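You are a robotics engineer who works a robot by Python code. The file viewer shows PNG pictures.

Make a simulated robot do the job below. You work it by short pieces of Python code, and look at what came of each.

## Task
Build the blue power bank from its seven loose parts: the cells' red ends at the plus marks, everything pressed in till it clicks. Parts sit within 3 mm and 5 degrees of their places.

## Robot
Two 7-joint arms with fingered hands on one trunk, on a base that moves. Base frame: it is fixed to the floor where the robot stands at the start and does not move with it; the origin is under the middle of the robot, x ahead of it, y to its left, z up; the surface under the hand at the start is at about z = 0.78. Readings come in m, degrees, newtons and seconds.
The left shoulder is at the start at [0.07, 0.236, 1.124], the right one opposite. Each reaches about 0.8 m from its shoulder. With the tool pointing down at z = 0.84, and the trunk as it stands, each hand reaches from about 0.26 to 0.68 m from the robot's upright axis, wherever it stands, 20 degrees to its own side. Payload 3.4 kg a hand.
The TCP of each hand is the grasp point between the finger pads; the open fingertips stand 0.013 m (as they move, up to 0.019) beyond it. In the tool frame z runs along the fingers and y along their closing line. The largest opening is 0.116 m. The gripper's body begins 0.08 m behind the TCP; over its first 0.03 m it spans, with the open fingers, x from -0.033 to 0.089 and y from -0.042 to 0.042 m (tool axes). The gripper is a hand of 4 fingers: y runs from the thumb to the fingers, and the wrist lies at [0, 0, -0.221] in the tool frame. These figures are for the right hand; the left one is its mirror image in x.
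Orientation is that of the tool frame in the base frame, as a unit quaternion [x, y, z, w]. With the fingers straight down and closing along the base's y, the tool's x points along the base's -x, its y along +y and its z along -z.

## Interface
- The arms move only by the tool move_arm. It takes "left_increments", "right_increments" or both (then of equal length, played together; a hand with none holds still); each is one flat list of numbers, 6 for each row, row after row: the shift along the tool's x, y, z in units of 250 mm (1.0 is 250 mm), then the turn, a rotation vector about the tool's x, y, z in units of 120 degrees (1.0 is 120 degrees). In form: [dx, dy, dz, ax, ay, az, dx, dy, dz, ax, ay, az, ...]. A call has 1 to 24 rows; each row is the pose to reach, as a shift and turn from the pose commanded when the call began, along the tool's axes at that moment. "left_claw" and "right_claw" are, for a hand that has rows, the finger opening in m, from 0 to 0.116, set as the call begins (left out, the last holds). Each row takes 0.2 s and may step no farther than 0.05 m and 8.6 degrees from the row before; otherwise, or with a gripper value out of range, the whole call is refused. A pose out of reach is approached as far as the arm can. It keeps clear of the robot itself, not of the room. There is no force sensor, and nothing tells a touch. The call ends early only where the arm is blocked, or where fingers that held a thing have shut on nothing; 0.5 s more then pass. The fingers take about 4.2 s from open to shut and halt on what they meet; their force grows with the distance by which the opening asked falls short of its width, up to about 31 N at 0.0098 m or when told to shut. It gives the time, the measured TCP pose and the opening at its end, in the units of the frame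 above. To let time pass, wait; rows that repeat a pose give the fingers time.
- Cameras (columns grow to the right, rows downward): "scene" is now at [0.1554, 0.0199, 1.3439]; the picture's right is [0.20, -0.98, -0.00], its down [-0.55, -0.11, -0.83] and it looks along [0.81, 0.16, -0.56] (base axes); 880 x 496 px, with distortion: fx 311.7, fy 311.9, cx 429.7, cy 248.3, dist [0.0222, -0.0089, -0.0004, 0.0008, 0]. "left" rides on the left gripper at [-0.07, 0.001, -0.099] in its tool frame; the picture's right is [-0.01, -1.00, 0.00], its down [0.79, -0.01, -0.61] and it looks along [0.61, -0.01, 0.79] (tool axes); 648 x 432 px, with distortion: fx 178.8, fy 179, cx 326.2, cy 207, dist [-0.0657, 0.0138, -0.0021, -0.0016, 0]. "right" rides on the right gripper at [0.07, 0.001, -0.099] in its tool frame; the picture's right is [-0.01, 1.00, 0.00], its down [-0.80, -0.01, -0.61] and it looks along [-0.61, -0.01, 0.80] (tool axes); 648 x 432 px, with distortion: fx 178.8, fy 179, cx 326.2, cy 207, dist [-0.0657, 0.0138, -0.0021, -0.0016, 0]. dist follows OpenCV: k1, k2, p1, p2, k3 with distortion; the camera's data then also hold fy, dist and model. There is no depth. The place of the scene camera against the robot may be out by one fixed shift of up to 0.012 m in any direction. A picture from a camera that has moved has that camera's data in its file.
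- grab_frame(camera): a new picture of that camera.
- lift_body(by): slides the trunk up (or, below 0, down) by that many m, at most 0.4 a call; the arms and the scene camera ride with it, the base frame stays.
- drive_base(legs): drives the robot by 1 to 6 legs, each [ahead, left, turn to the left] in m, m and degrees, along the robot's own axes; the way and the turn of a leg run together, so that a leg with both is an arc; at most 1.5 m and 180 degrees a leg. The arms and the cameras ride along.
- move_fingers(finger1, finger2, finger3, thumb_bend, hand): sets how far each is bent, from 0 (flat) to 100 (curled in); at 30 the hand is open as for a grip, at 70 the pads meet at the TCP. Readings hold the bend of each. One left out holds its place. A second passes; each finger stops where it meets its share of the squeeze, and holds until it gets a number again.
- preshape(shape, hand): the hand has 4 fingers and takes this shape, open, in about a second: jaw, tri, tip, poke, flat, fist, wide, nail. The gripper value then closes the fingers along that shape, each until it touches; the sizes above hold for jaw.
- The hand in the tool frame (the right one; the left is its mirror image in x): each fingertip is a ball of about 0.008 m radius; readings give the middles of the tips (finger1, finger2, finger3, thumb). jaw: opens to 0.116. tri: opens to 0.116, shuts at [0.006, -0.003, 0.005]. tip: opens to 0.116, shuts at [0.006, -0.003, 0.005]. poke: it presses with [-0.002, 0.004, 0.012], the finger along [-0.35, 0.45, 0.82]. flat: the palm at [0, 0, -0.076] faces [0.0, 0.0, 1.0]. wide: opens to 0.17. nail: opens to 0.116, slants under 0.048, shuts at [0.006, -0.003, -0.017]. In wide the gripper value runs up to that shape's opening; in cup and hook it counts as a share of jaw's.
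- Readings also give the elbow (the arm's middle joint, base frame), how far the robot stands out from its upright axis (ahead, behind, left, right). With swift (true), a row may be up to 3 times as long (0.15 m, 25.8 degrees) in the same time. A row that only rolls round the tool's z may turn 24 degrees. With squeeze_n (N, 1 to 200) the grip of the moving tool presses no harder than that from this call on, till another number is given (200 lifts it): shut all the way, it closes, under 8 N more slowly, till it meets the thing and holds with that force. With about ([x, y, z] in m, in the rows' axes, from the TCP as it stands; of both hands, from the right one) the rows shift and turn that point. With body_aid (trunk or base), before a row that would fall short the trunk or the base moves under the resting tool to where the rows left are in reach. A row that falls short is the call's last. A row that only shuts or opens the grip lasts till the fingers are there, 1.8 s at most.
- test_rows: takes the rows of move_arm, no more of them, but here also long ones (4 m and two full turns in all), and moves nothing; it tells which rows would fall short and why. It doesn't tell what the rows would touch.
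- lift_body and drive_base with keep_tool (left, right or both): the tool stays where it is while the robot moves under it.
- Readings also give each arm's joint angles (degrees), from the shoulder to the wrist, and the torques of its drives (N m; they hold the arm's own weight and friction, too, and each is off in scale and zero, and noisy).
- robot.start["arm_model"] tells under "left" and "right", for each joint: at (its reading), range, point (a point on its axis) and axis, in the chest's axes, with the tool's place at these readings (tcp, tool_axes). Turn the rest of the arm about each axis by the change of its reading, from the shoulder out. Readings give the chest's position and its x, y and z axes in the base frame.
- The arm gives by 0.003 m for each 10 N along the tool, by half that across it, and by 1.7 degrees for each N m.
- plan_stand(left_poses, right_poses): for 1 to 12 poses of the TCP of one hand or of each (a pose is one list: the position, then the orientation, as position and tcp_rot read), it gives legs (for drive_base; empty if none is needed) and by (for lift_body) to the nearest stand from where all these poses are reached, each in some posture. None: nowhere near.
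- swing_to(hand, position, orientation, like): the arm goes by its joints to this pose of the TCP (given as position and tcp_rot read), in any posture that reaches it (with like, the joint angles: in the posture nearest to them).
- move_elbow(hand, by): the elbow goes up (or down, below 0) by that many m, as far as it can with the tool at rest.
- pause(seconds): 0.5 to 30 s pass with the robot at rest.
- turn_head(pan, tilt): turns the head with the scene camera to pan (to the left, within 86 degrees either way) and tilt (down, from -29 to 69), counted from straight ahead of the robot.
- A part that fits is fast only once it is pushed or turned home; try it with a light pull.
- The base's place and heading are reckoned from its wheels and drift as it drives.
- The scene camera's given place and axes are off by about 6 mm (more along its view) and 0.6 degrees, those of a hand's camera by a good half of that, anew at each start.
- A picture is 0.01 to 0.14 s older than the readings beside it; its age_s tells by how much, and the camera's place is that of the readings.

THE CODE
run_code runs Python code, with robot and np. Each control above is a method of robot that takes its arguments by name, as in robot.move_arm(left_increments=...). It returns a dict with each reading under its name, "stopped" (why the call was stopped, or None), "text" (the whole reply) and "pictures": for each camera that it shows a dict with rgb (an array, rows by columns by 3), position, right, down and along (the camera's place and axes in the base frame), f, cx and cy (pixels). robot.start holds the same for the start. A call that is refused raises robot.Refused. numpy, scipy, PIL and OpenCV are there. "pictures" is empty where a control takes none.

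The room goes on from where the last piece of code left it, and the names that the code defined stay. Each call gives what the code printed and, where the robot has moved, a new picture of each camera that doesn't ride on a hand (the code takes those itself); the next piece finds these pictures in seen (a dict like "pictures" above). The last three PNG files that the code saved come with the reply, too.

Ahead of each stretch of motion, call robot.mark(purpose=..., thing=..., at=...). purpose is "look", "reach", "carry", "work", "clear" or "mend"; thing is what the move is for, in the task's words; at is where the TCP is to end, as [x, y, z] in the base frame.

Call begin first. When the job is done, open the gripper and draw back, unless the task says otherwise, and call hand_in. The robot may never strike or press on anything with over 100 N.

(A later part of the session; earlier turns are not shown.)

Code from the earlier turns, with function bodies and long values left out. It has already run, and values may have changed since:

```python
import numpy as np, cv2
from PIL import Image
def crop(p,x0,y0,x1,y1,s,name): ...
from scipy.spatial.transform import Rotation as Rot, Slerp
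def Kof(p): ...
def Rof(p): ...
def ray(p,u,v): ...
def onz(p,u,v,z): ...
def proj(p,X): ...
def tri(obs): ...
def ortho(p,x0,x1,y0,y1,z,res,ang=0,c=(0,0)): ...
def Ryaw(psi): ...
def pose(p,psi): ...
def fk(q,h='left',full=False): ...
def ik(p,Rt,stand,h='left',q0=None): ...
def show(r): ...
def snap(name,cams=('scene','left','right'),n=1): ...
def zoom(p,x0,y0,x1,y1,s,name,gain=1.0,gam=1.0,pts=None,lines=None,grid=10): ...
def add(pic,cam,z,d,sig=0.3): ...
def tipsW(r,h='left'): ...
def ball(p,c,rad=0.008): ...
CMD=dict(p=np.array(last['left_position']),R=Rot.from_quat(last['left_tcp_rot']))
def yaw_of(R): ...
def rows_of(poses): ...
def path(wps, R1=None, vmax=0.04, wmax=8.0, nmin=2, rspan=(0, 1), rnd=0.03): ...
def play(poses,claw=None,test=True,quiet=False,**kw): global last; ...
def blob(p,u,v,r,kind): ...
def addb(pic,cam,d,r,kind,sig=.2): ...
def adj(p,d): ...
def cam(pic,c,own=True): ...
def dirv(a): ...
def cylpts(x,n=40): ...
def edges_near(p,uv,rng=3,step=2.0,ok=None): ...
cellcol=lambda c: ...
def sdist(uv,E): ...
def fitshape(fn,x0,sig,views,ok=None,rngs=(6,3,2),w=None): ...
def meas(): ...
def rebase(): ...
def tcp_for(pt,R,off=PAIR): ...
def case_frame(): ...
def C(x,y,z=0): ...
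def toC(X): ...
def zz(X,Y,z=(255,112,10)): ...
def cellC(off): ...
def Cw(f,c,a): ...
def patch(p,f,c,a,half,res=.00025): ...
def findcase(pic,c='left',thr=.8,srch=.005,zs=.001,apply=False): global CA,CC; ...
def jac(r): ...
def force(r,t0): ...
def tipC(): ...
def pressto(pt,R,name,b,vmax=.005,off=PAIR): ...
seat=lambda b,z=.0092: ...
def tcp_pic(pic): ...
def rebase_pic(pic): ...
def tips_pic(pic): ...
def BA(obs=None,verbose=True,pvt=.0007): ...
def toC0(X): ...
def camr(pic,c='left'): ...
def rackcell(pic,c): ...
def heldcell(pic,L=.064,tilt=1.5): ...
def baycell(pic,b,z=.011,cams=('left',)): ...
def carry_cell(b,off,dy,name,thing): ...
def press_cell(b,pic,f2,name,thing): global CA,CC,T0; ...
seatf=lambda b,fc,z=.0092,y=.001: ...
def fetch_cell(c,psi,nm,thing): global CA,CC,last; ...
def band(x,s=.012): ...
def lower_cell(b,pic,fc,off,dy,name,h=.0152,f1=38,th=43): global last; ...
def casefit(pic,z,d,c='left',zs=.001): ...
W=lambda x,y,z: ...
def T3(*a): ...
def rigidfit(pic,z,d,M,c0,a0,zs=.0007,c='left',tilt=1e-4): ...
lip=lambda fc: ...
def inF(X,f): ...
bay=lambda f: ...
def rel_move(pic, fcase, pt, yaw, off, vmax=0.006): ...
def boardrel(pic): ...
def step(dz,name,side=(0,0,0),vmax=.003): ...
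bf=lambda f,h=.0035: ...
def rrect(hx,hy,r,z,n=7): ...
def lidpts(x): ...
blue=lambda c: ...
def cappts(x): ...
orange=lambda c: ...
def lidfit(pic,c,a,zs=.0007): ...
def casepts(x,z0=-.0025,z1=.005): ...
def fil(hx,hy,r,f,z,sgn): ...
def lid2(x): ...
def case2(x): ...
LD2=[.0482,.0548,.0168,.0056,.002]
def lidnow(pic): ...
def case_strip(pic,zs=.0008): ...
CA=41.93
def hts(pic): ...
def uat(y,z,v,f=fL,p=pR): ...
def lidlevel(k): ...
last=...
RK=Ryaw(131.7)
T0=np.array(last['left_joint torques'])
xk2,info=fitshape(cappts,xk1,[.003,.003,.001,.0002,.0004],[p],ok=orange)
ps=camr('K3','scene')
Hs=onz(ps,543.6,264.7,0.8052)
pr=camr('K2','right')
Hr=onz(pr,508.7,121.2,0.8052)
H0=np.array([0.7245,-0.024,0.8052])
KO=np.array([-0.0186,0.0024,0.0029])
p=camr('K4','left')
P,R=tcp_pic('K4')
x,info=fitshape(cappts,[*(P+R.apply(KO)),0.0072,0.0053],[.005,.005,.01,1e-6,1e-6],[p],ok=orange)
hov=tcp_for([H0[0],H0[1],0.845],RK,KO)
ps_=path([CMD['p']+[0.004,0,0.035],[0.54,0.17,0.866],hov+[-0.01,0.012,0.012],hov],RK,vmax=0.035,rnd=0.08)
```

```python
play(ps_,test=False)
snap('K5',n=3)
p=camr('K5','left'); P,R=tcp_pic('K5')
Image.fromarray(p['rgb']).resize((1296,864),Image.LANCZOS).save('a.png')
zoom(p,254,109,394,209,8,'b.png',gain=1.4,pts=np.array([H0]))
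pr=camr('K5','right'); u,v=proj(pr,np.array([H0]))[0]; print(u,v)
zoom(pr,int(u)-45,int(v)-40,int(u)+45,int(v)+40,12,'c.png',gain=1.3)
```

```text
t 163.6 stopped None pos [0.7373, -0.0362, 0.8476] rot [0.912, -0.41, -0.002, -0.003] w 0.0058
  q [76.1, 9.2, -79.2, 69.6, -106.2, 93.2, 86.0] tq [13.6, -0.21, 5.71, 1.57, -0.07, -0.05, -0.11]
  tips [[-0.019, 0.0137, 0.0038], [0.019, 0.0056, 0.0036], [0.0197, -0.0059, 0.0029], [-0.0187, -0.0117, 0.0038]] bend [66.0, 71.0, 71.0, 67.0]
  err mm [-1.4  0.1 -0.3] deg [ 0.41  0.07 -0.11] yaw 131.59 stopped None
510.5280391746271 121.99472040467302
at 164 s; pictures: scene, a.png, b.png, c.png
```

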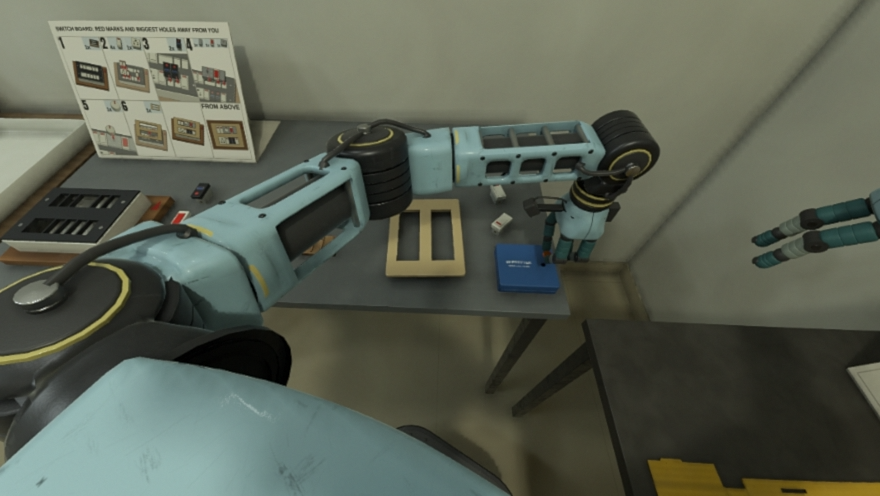

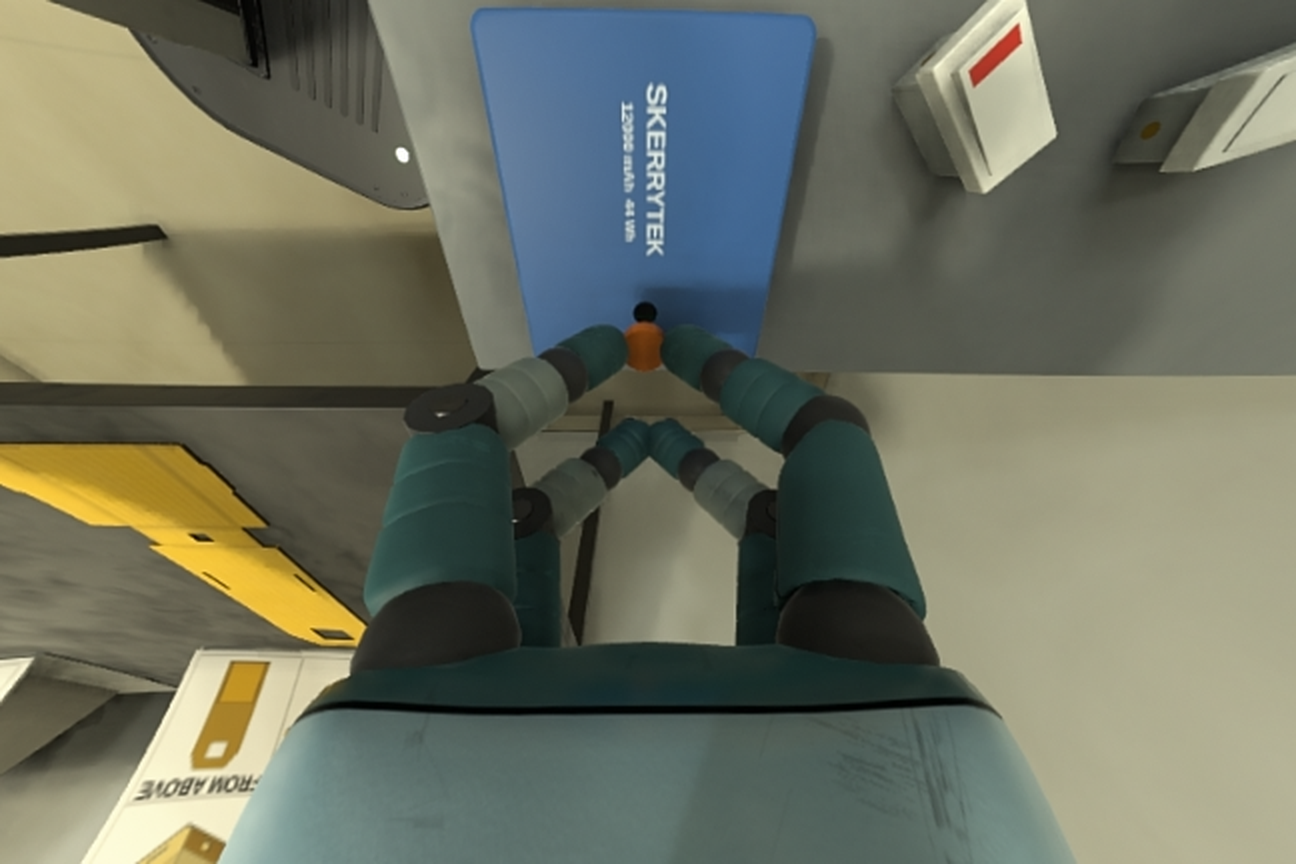

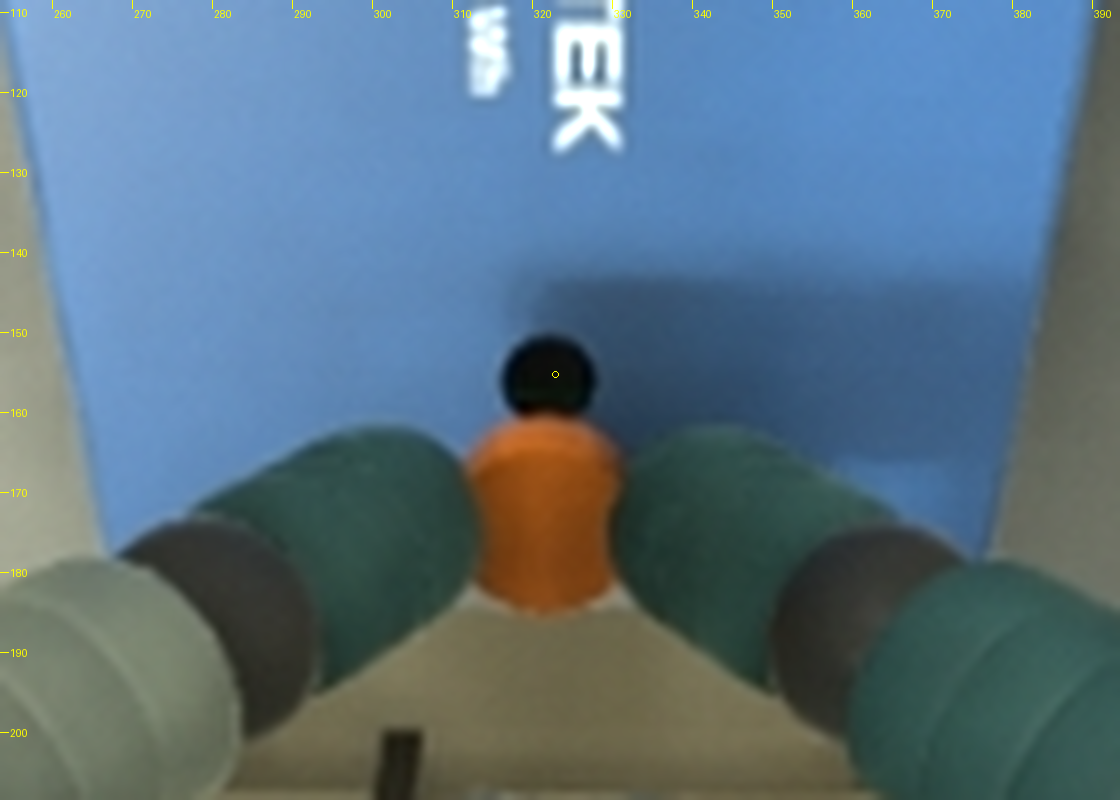

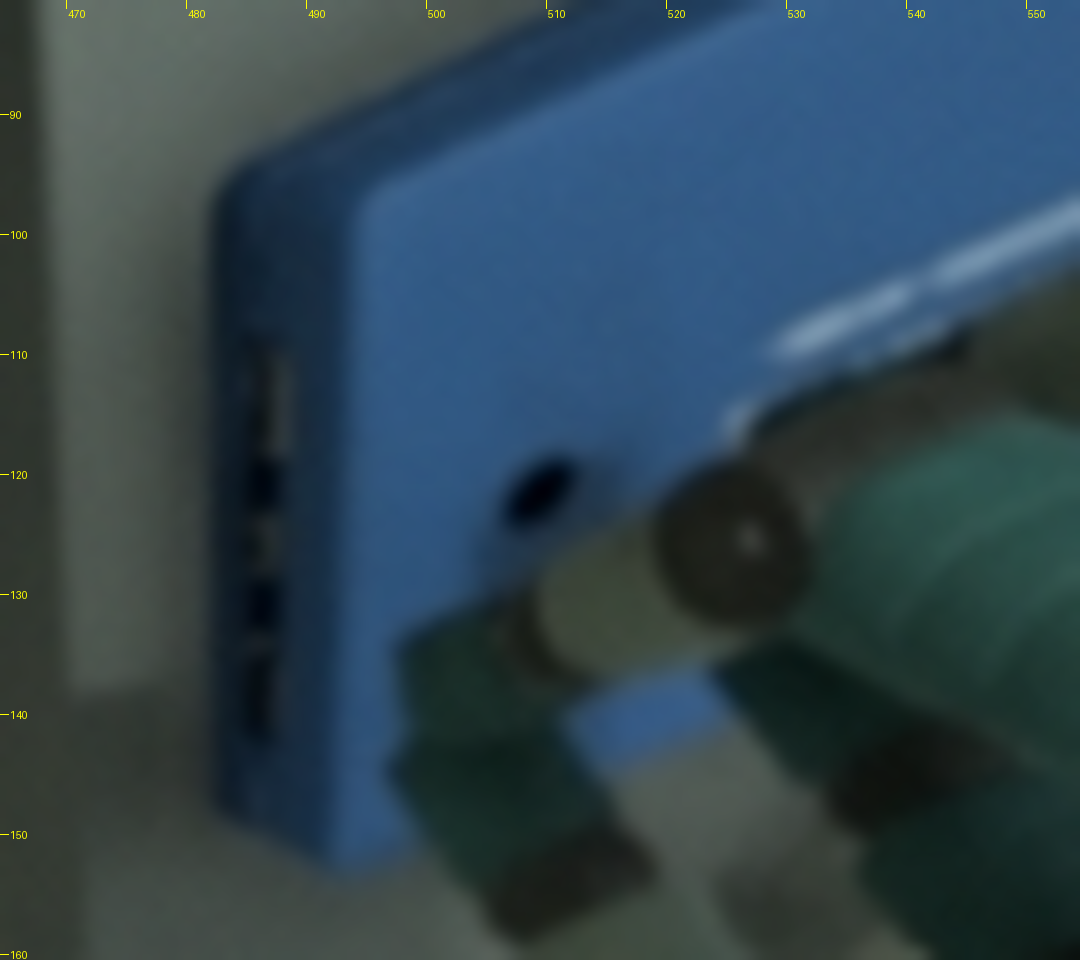

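```python
print(LD2)
p=camr('K5','left'); P,R=tcp_pic('K5')
c0=H0+Rot.from_euler('z',CA,degrees=True).apply([0,0.0309,0])
xl5,info=fitshape(lid2,[c0[0],c0[1],0.8052,CA,*LD2],[.004,.004,.004,2]+[1e-6]*len(LD2),[p],ok=blue); print(xl5,info)
def holepts(x):
    t=np.linspace(0,2*np.pi,41); return [np.array(x[:3])+np.stack([np.cos(t),np.sin(t),0*t],1)*x[3]]
h=onz(p,322.1,155.9,xl5[2]); print(h, R.inv().apply(h-P), inF(h,(xl5[:3],xl5[3])))
ims=[]
for nm in ['K2','K3','K4','K5']:
    pp=camr(nm,'left'); ims.append(np.array(zoom(pp,305,146,340,190,12,'t.png',gain=1.2,grid=5,lines=holepts([*h,0.0047]) if nm=='K5' else None)))
    print(nm,pp['rgb'][157:189,321:324,0].mean(1).round().astype(int))
Image.fromarray(np.hstack(ims)).save('a.png')
ps=camr('K5','scene'); zoom(ps,520,240,575,280,20,'c.png',gain=1.8,grid=5)
```

```text
[0.0482, 0.0548, 0.0168, 0.0056, 0.002]
[ 0.7033 -0.0013  0.807  41.7887  0.0482  0.0548  0.0168  0.0056  0.002 ] [(241, 0.2)]
[ 0.7239 -0.0243  0.807 ] [-0.0164  0.0024  0.0398] [  0.1 -30.8   0. ]
K2 [ 55  52  51  65 106 137 147 172 191 186 185 184 183 184 185 186 186 186 187 187 185 185 185 184 184 185 184 170  92  53  51  50]
K3 [ 52  49  51  66 109 139 147 171 183 177 172 170 165 163 164 164 162 164 164 164 162 161 160 159 157 158 158 156 125  52  34  32]
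K4 [ 74  74  77  89 125 153 162 178 188 185 180 177 174 174 177 179 179 183 184 184 182 180 179 177 175 173 174 170 138  90  77  75]
K5 [  8   9  12  42  96 126 130 134 124 116 113 111 108 106 105 103 101 100  97  96  95  93  93  92  94  96  96  95  91  87  80  77]
at 164 s; pictures: t.png, a.png, c.png
```

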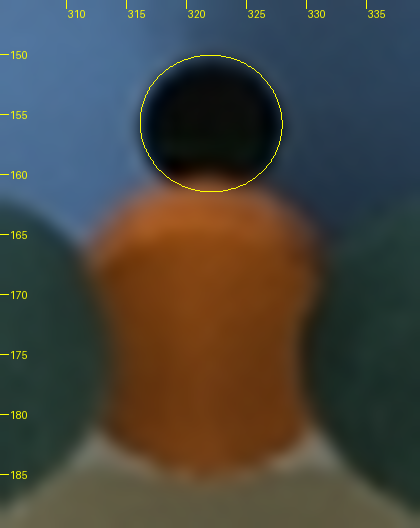

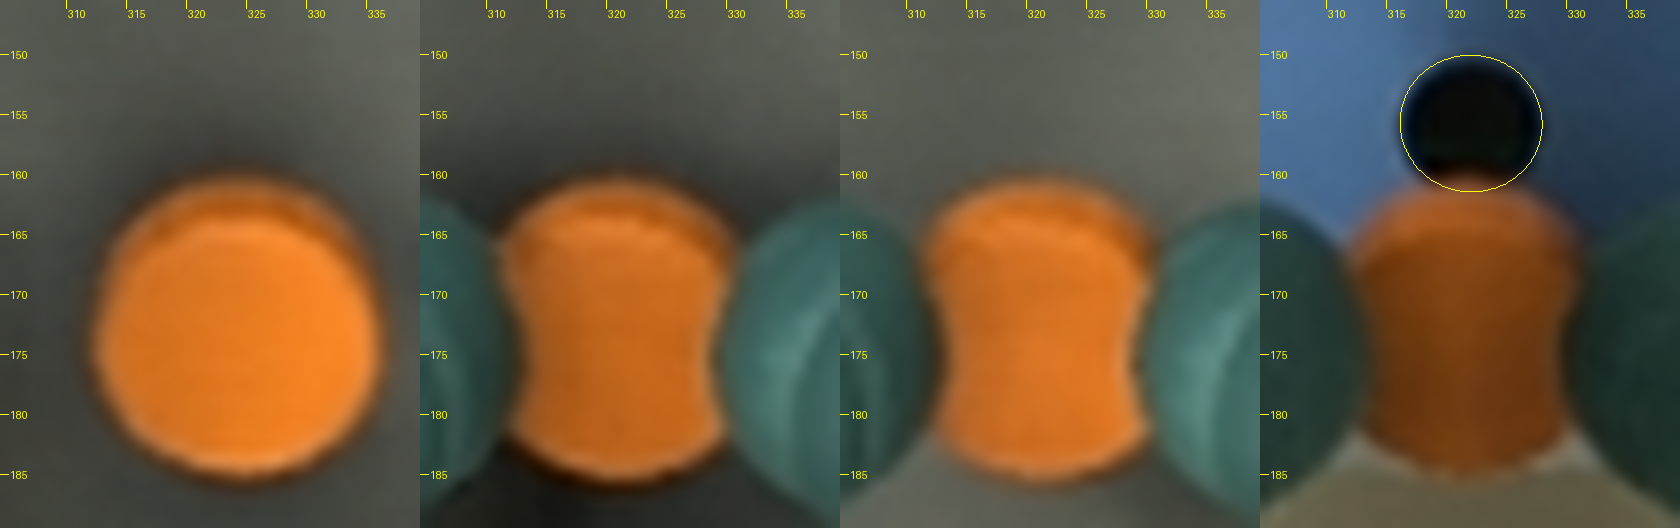

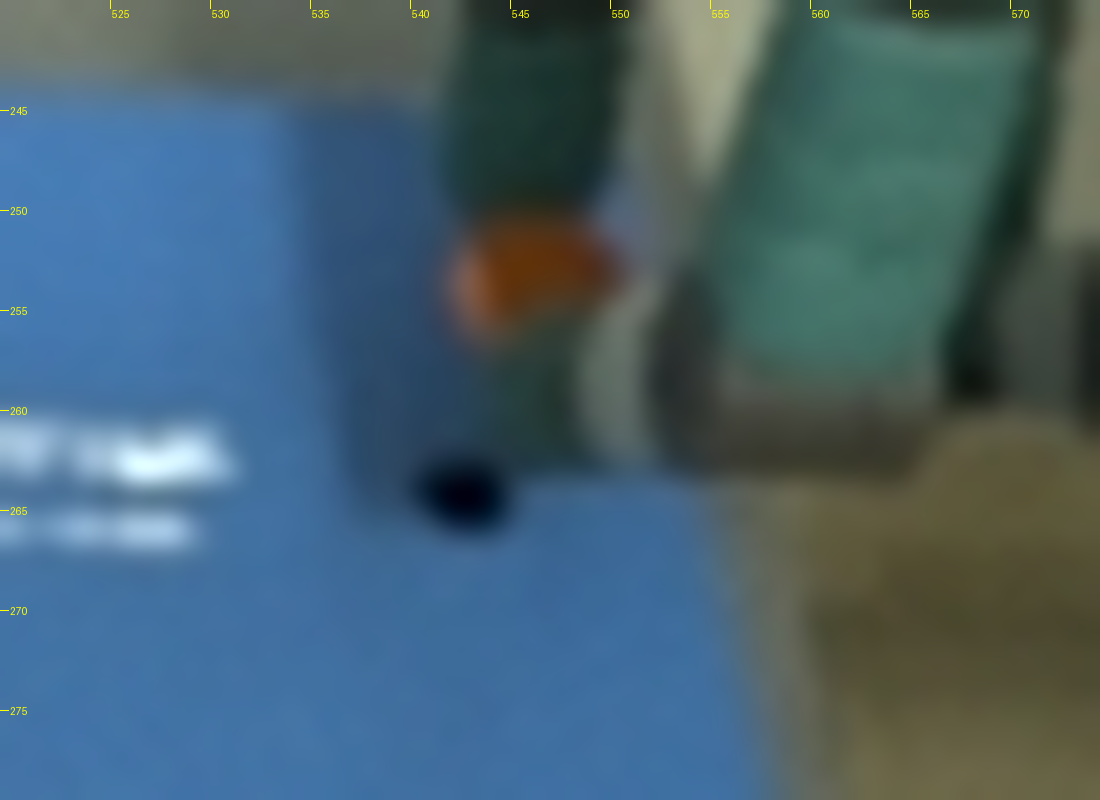

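```python
KO=np.array([-0.0186,0.0020,0.0030])
rebase_pic('K5'); R5=CMD['R']
tg=tcp_for(h+[0,0,0.0145],RK,KO); print(tg-CMD['p'])
play(path([tg+[0,0,0.008],tg],RK,vmax=0.008),test=False)
T0=np.array(last['left_joint torques'])
snap('K6',n=3)
def holeof(nm,x0):
    p=camr(nm,'left'); P,R=tcp_pic(nm)
    x,info=fitshape(lid2,x0,[.004,.004,.004,2]+[1e-6]*len(LD2),[p],ok=blue)
    hh=Cw(np.array([0.0001,-0.0308,0]),x[:3],x[3]); print(nm,x[:4],info,'hole',hh,'in tool',R.inv().apply(hh-P)); return x,np.ravel(hh)
xl6,h6=holeof('K6',xl5)
p=camr('K6','left')
zoom(p,254,109,394,209,8,'b.png',gain=1.4,lines=holepts([*h6,0.0045]))
pr=camr('K6','right'); zoom(pr,480,95,545,150,16,'a.png',gain=1.8,grid=5)
ps=camr('K6','scene'); zoom(ps,520,240,575,280,20,'c.png',gain=1.8,grid=5)
```

```text
[ 0.0012 -0.0016 -0.0222]
t 165.1 stopped None pos [0.7384, -0.0387, 0.8232] rot [0.912, -0.41, 0.003, -0.002] w 0.0058
  q [74.3, 8.6, -80.3, 67.9, -107.4, 90.4, 85.3] tq [13.38, -1.48, 5.61, 1.51, -0.05, -0.03, -0.08]
  tips [[-0.019, 0.0137, 0.0038], [0.019, 0.0056, 0.0036], [0.0197, -0.0059, 0.0029], [-0.0187, -0.0117, 0.0038]] bend [66.0, 71.0, 71.0, 67.0]
  err mm [ 0.7 -1.9 -1.3] deg [ 0.07 -0.41 -0.11] yaw 131.59 stopped None
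K6 [ 0.7038 -0.0023  0.8076 41.6947] [(241, 0.2)] hole [[ 0.7243 -0.0252  0.8076]] in tool [[-0.0188  0.0025  0.017 ]]
at 165 s; pictures: scene, b.png, a.png, c.png
```

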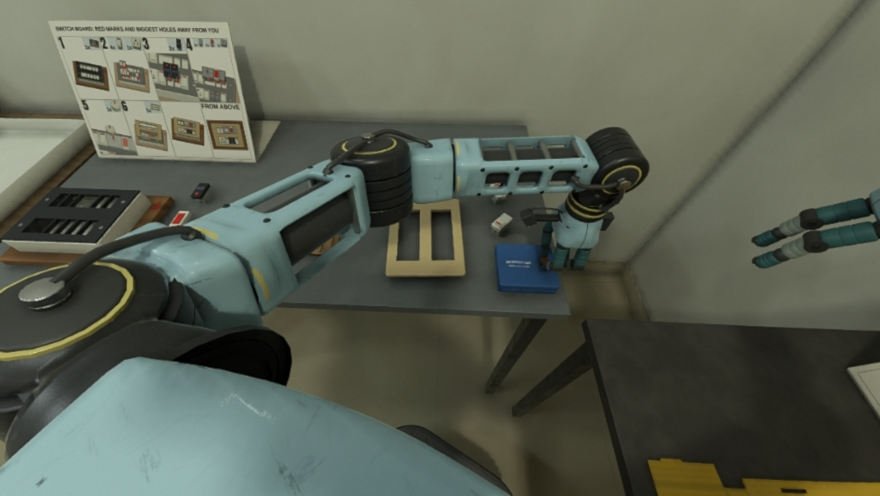

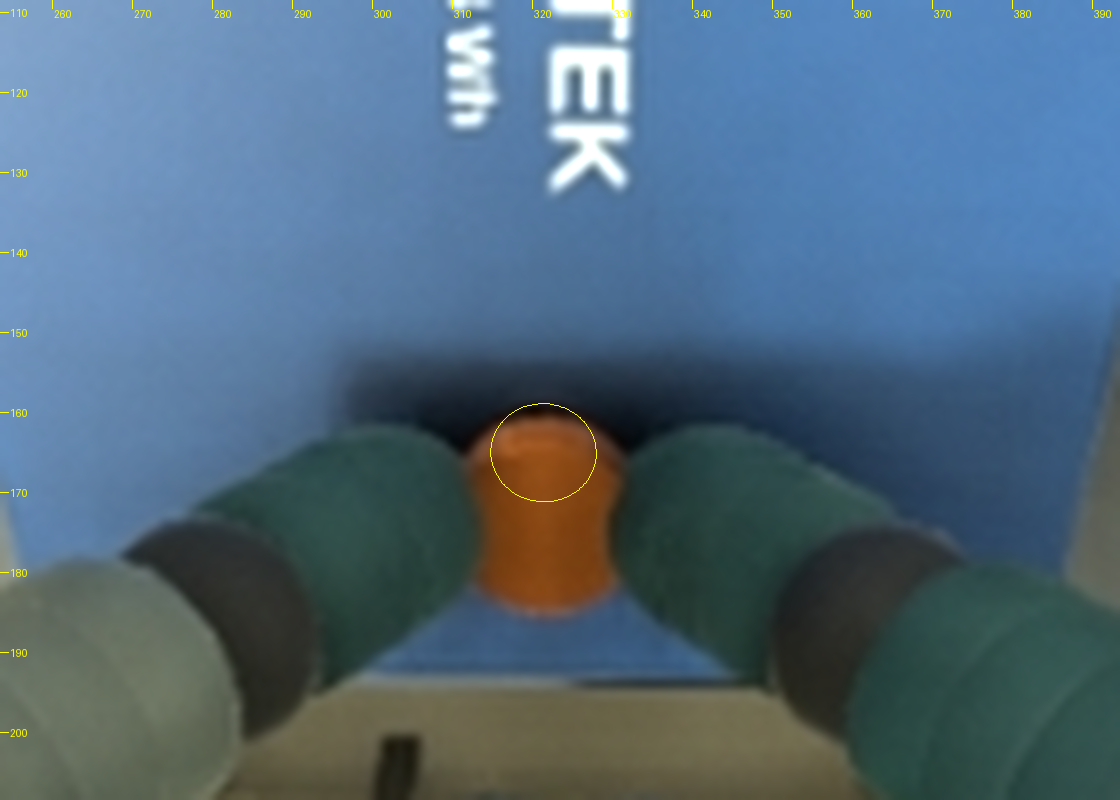

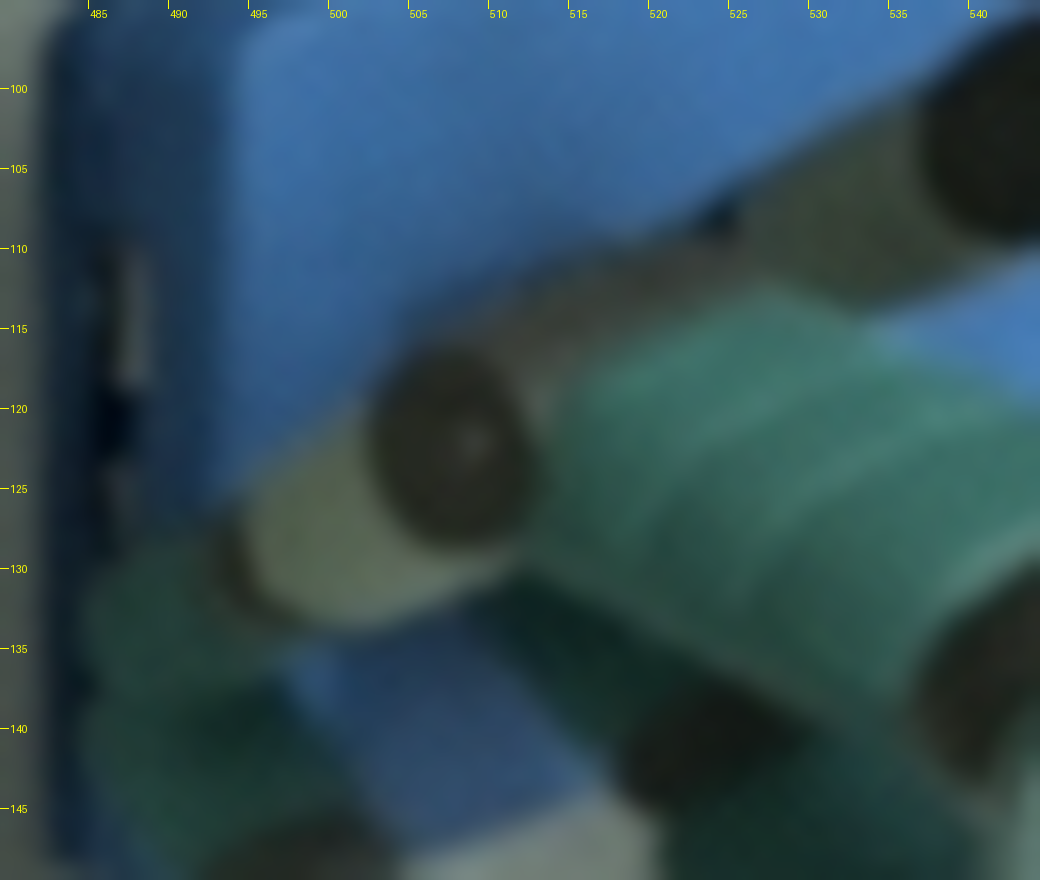

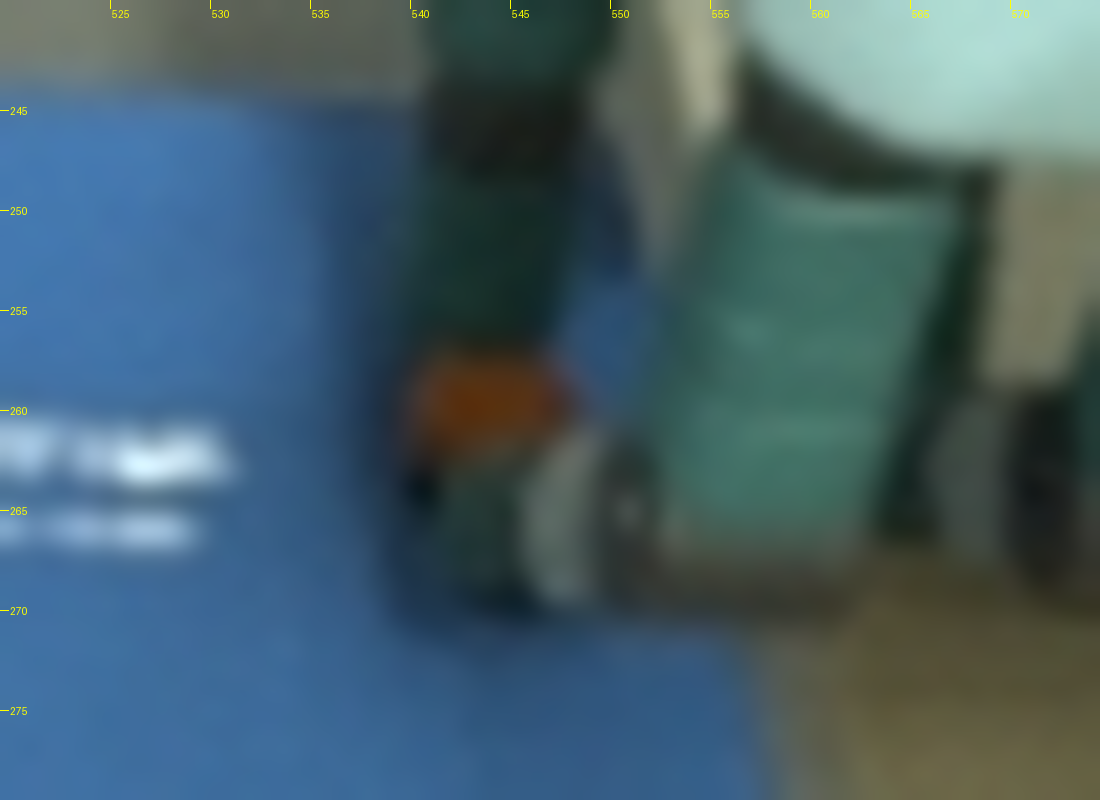

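```python
rebase_pic('K6')
play(path([CMD['p']+RK.apply([0,0.0004,0.0065])],CMD['R'],vmax=0.003),test=False)
print(force(last,T0))
snap('K7',n=3,cams=('left','scene'))
xl7,h7=holeof('K7',xl6)
p=camr('K7','left')
zoom(p,254,109,394,209,8,'b.png',gain=1.4,lines=holepts([*h7,0.0045]))
ps=camr('K7','scene'); zoom(ps,520,240,575,280,20,'c.png',gain=1.8,grid=5)
```

```text
t 166.1 stopped None pos [0.7397, -0.0393, 0.8192] rot [0.912, -0.41, 0.002, -0.002] w 0.0058
  q [73.9, 8.3, -80.6, 67.3, -107.6, 89.9, 85.0] tq [12.95, -0.77, 4.84, 1.03, -0.14, -0.16, -0.12]
  tips [[-0.019, 0.0137, 0.0038], [0.019, 0.0056, 0.0036], [0.0197, -0.0059, 0.0029], [-0.0187, -0.0117, 0.0038]] bend [66.0, 71.0, 71.0, 67.0]
  err mm [ 1.4 -1.4  1.1] deg [ 0.02 -0.12  0.05] yaw 131.59 stopped None
(array([-0.8, -0.2,  2.6]), 2.3)
K7 [ 0.7037 -0.0019  0.8077 41.7756] [(252, 0.2)] hole [[ 0.7243 -0.0248  0.8077]] in tool [[-0.0193  0.0022  0.0121]]
at 166 s; pictures: scene, b.png, c.png
```

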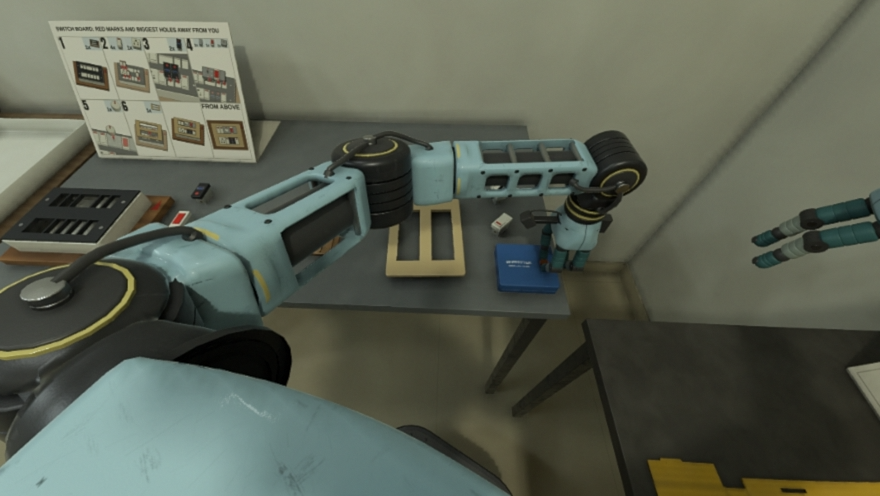

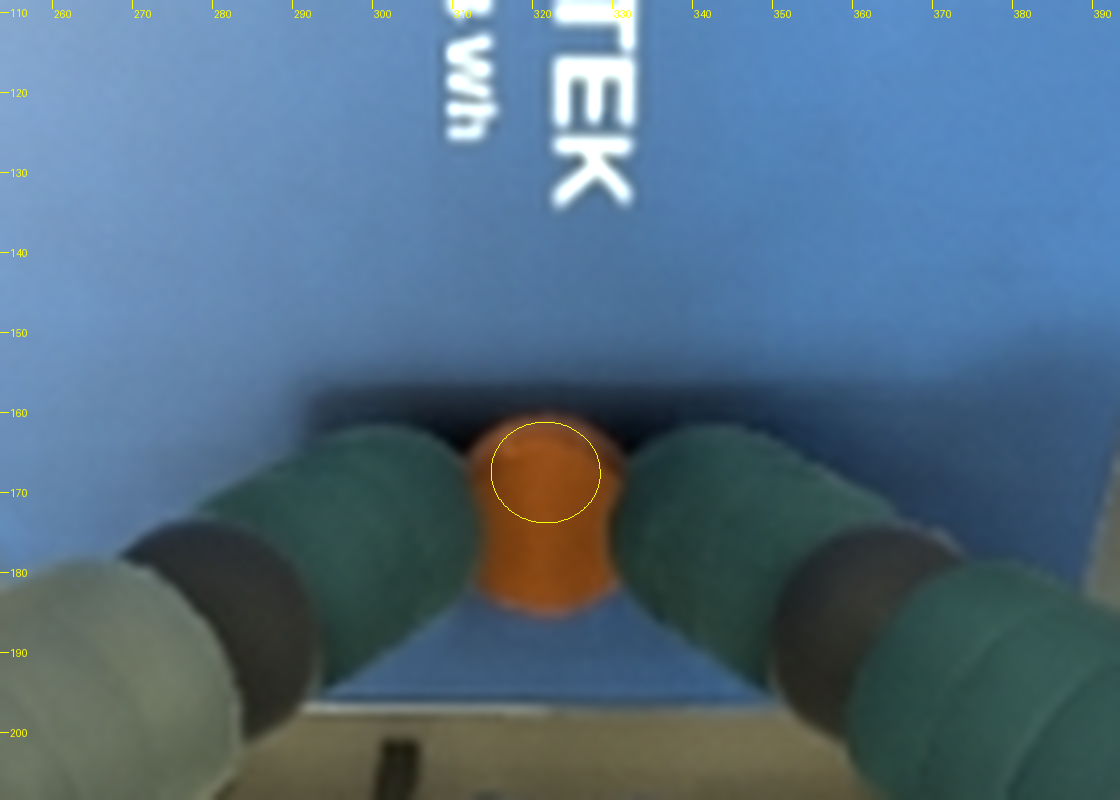

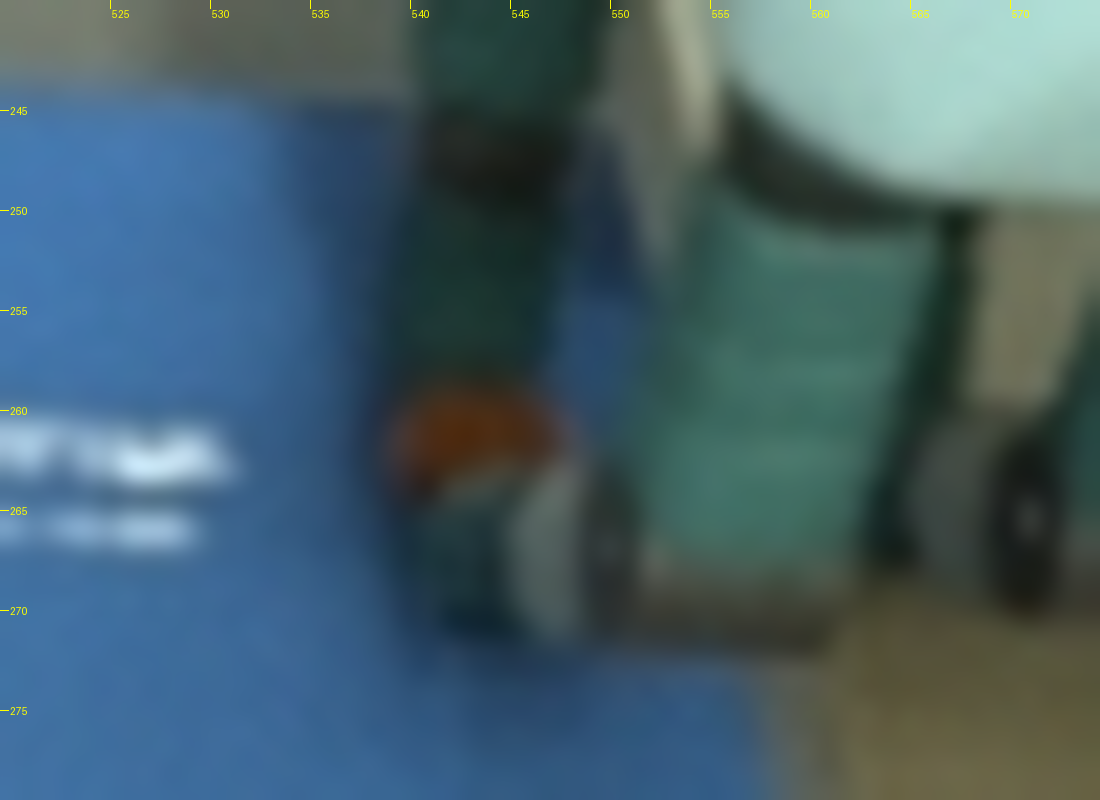

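```python
play(path([CMD['p']+RK.apply([-0.0005,0,0.003])],CMD['R'],vmax=0.003),test=False)
print(force(last,T0))
snap('K8',n=3,cams=('left','scene'))
xl8,h8=holeof('K8',xl7)
ims=[]
for nm in ['K5','K6','K7','K8']:
    pp=camr(nm,'left'); ims.append(np.array(zoom(pp,305,146,340,200,12,'b.png',gain=1.6,grid=5)))
    print(nm,pp['rgb'][157:189,321:324,0].mean(1).round().astype(int))
Image.fromarray(np.hstack(ims)).save('a.png')
p=camr('K8','left')
zoom(p,254,109,394,209,8,'b.png',gain=1.4,lines=holepts([*h8,0.0045]))
ps=camr('K8','scene'); zoom(ps,520,240,575,280,20,'c.png',gain=1.8,grid=5)
```

```text
t 167.0 stopped None pos [0.7395, -0.0395, 0.819] rot [0.912, -0.41, 0.002, -0.003] w 0.0065
  q [73.9, 8.2, -80.7, 67.1, -107.7, 89.9, 85.0] tq [9.13, -0.46, 2.77, 0.3, 0.05, 0.1, -0.12]
  tips [[-0.019, 0.0137, 0.0038], [0.019, 0.0056, 0.0036], [0.0197, -0.0059, 0.0029], [-0.0187, -0.0117, 0.0038]] bend [66.0, 71.0, 71.0, 67.0]
  err mm [ 1.5 -1.9  3.9] deg [ 0.12 -0.16  0.05] yaw 131.59 stopped None
(array([ 0.5, -0.4,  9.6]), 10.1)
K8 [ 0.7041 -0.0024  0.8072 41.652 ] [(249, 0.2)] hole [[ 0.7247 -0.0253  0.8072]] in tool [[-0.0194  0.002   0.0118]]
K5 [  8   9  12  42  96 126 130 134 124 116 113 111 108 106 105 103 101 100  97  96  95  93  93  92  94  96  96  95  91  87  80  77]
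K6 [ 27  27  20  27  74 100 103 112 109 106 105 104 102 101 100 100  98  97  96  96  94  94  94  94  96  97  96  93  84  58  45  41]
K7 [ 29  26  26  38  71  91  97 105 107 107 105 104 103 102 102 101 102 100  97  97  97  97  96  95  97  99  98  95  84  59  45  42]
K8 [ 27  23  22  30  62  85  90  99 102 101  98  97  98  97  97  96  94  92  91  90  89  88  88  87  88  89  89  87  74  55  42  39]
at 167 s; pictures: scene, a.png, b.png, c.png
```

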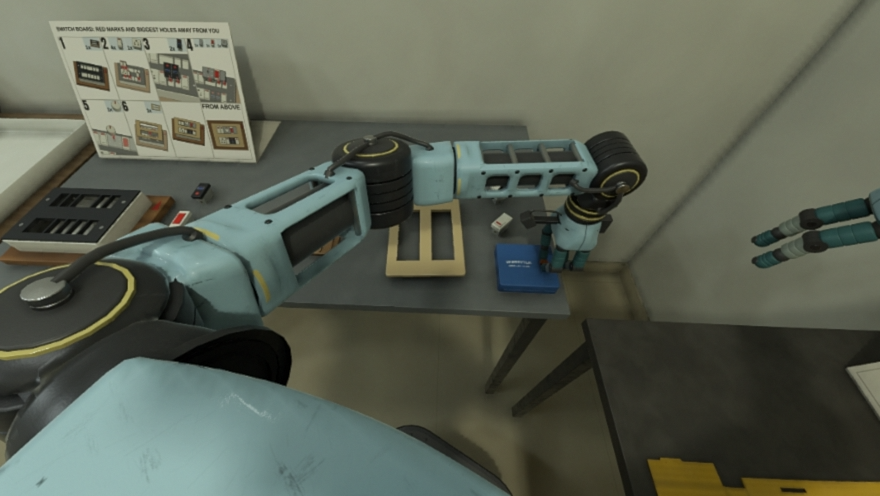

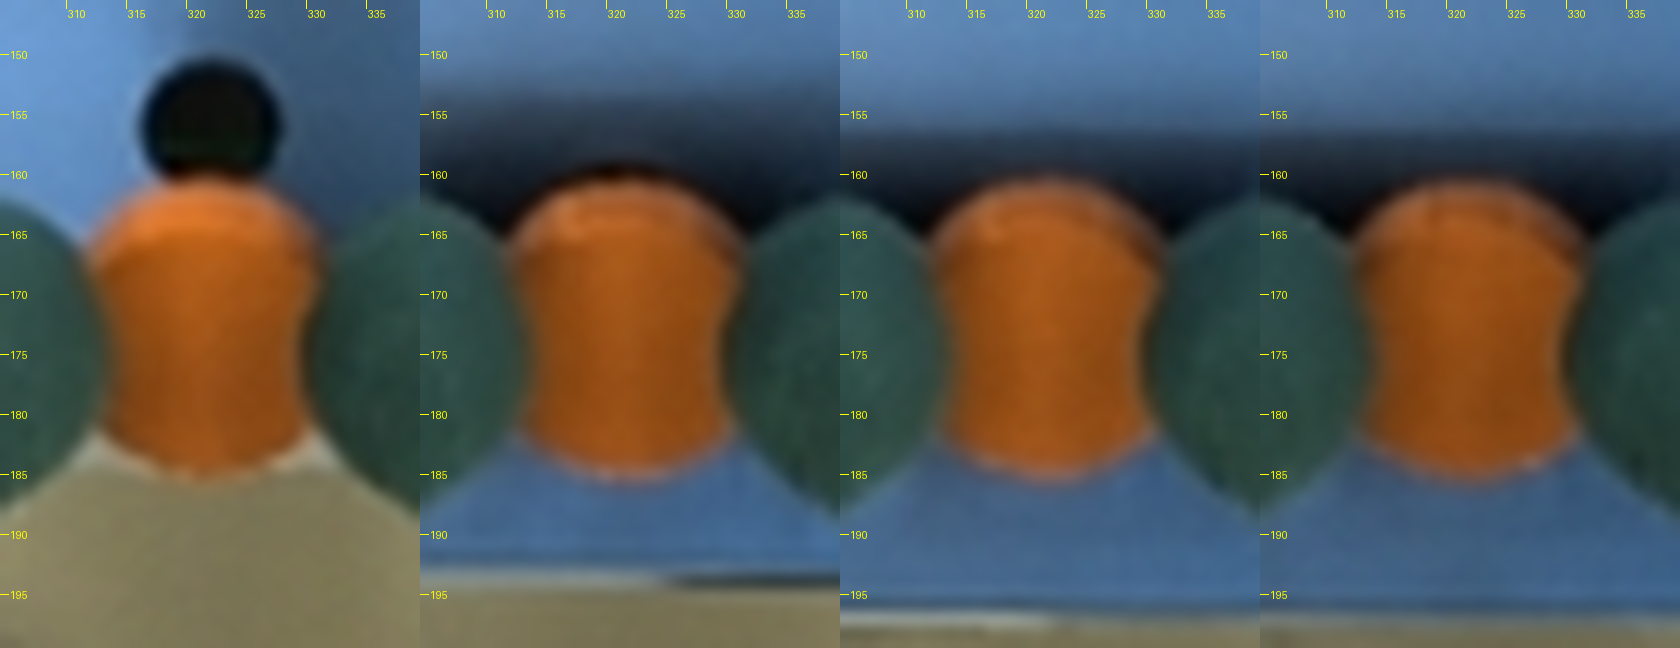

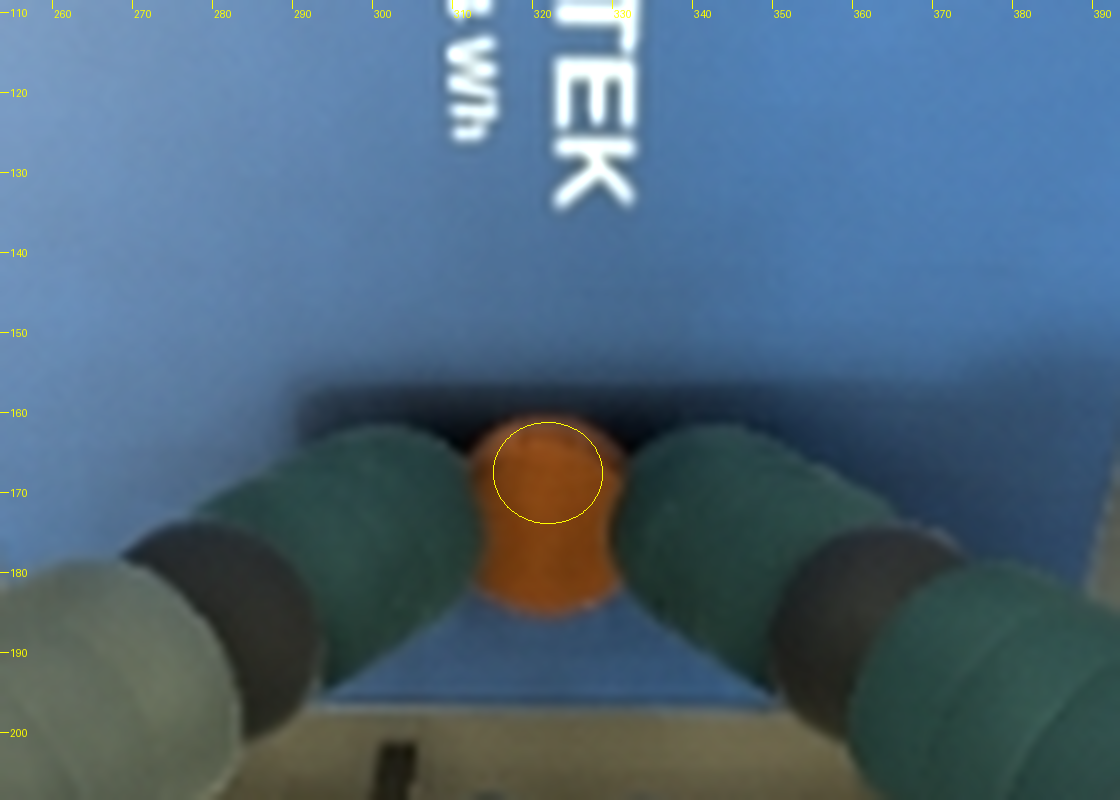

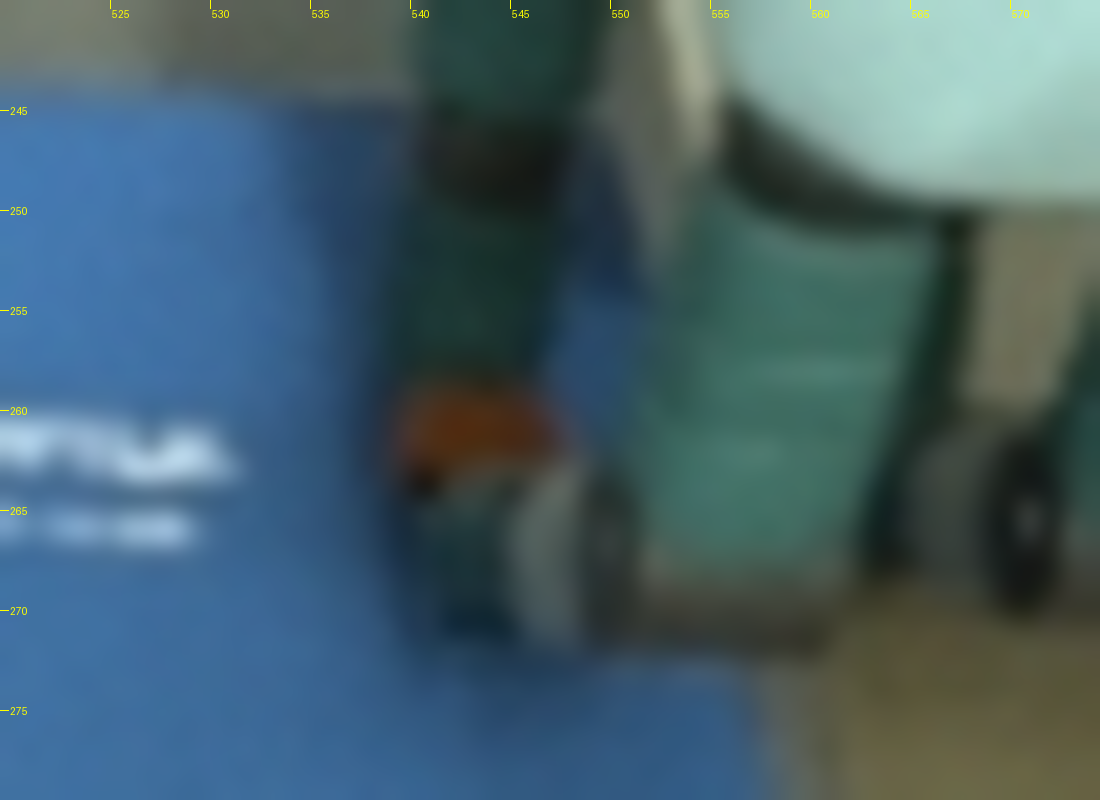

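```python
play([(CMD['p']+[0,0,0.003],CMD['R'])],test=False,quiet=True); print(force(last,T0))
play([(CMD['p'],CMD['R'])],claw=0.022,test=False,squeeze_n=200); print(force(last,T0))
snap('K9',n=3,cams=('left','scene'))
xl9,h9=holeof('K9',xl8)
p=camr('K9','left'); P,R=tcp_pic('K9')
x,info=fitshape(cappts,[*(h9+[0,0,0.007]),0.0072,0.0053],[.005,.005,.01,1e-6,1e-6],[p],ok=orange);  print(x,info,R.inv().apply(x[:3]-P),'rel hole',x[:3]-h9)
zoom(p,274,139,374,209,11,'b.png',gain=1.4,lines=holepts([*h9,0.0045]))
ps=camr('K9','scene'); zoom(ps,520,240,575,280,20,'c.png',gain=1.8,grid=5)
```

```text
err mm [ 1.6 -1.7  1. ] deg [0.11 0.09 0.05] yaw 131.59 stopped None
(array([-0. , -1.5,  3.6]), 4.3)
t 168.8 stopped None pos [0.7376, -0.0383, 0.8183] rot [0.912, -0.41, 0.0, -0.001] w 0.02
  q [73.7, 8.5, -80.7, 67.4, -107.7, 89.8, 85.1] tq [14.04, -0.13, 5.41, 1.44, -0.29, -0.04, -0.05]
  tips [[-0.0194, 0.0135, 0.0018], [0.0186, 0.0067, 0.0008], [0.019, -0.0069, 0.0011], [-0.0188, -0.0129, 0.0027]] bend [67.0, 71.0, 71.0, 64.0]
  err mm [-0.4 -0.7  0.2] deg [0.01 0.14 0.05] yaw 131.59 stopped None
(array([-0.8, -1. ,  0. ]), 0.1)
K9 [ 0.7053 -0.002   0.8076 42.4758] [(243, 0.2)] hole [[ 0.7262 -0.0247  0.8076]] in tool [[-0.0184  0.0005  0.0116]]
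[ 0.7268 -0.0255  0.8121  0.0072  0.0053] [(33, 0.16)] [-0.0174  0.0005  0.0071] rel hole [ 0.0007 -0.0008  0.0046]
at 169 s; pictures: scene, b.png, c.png
```

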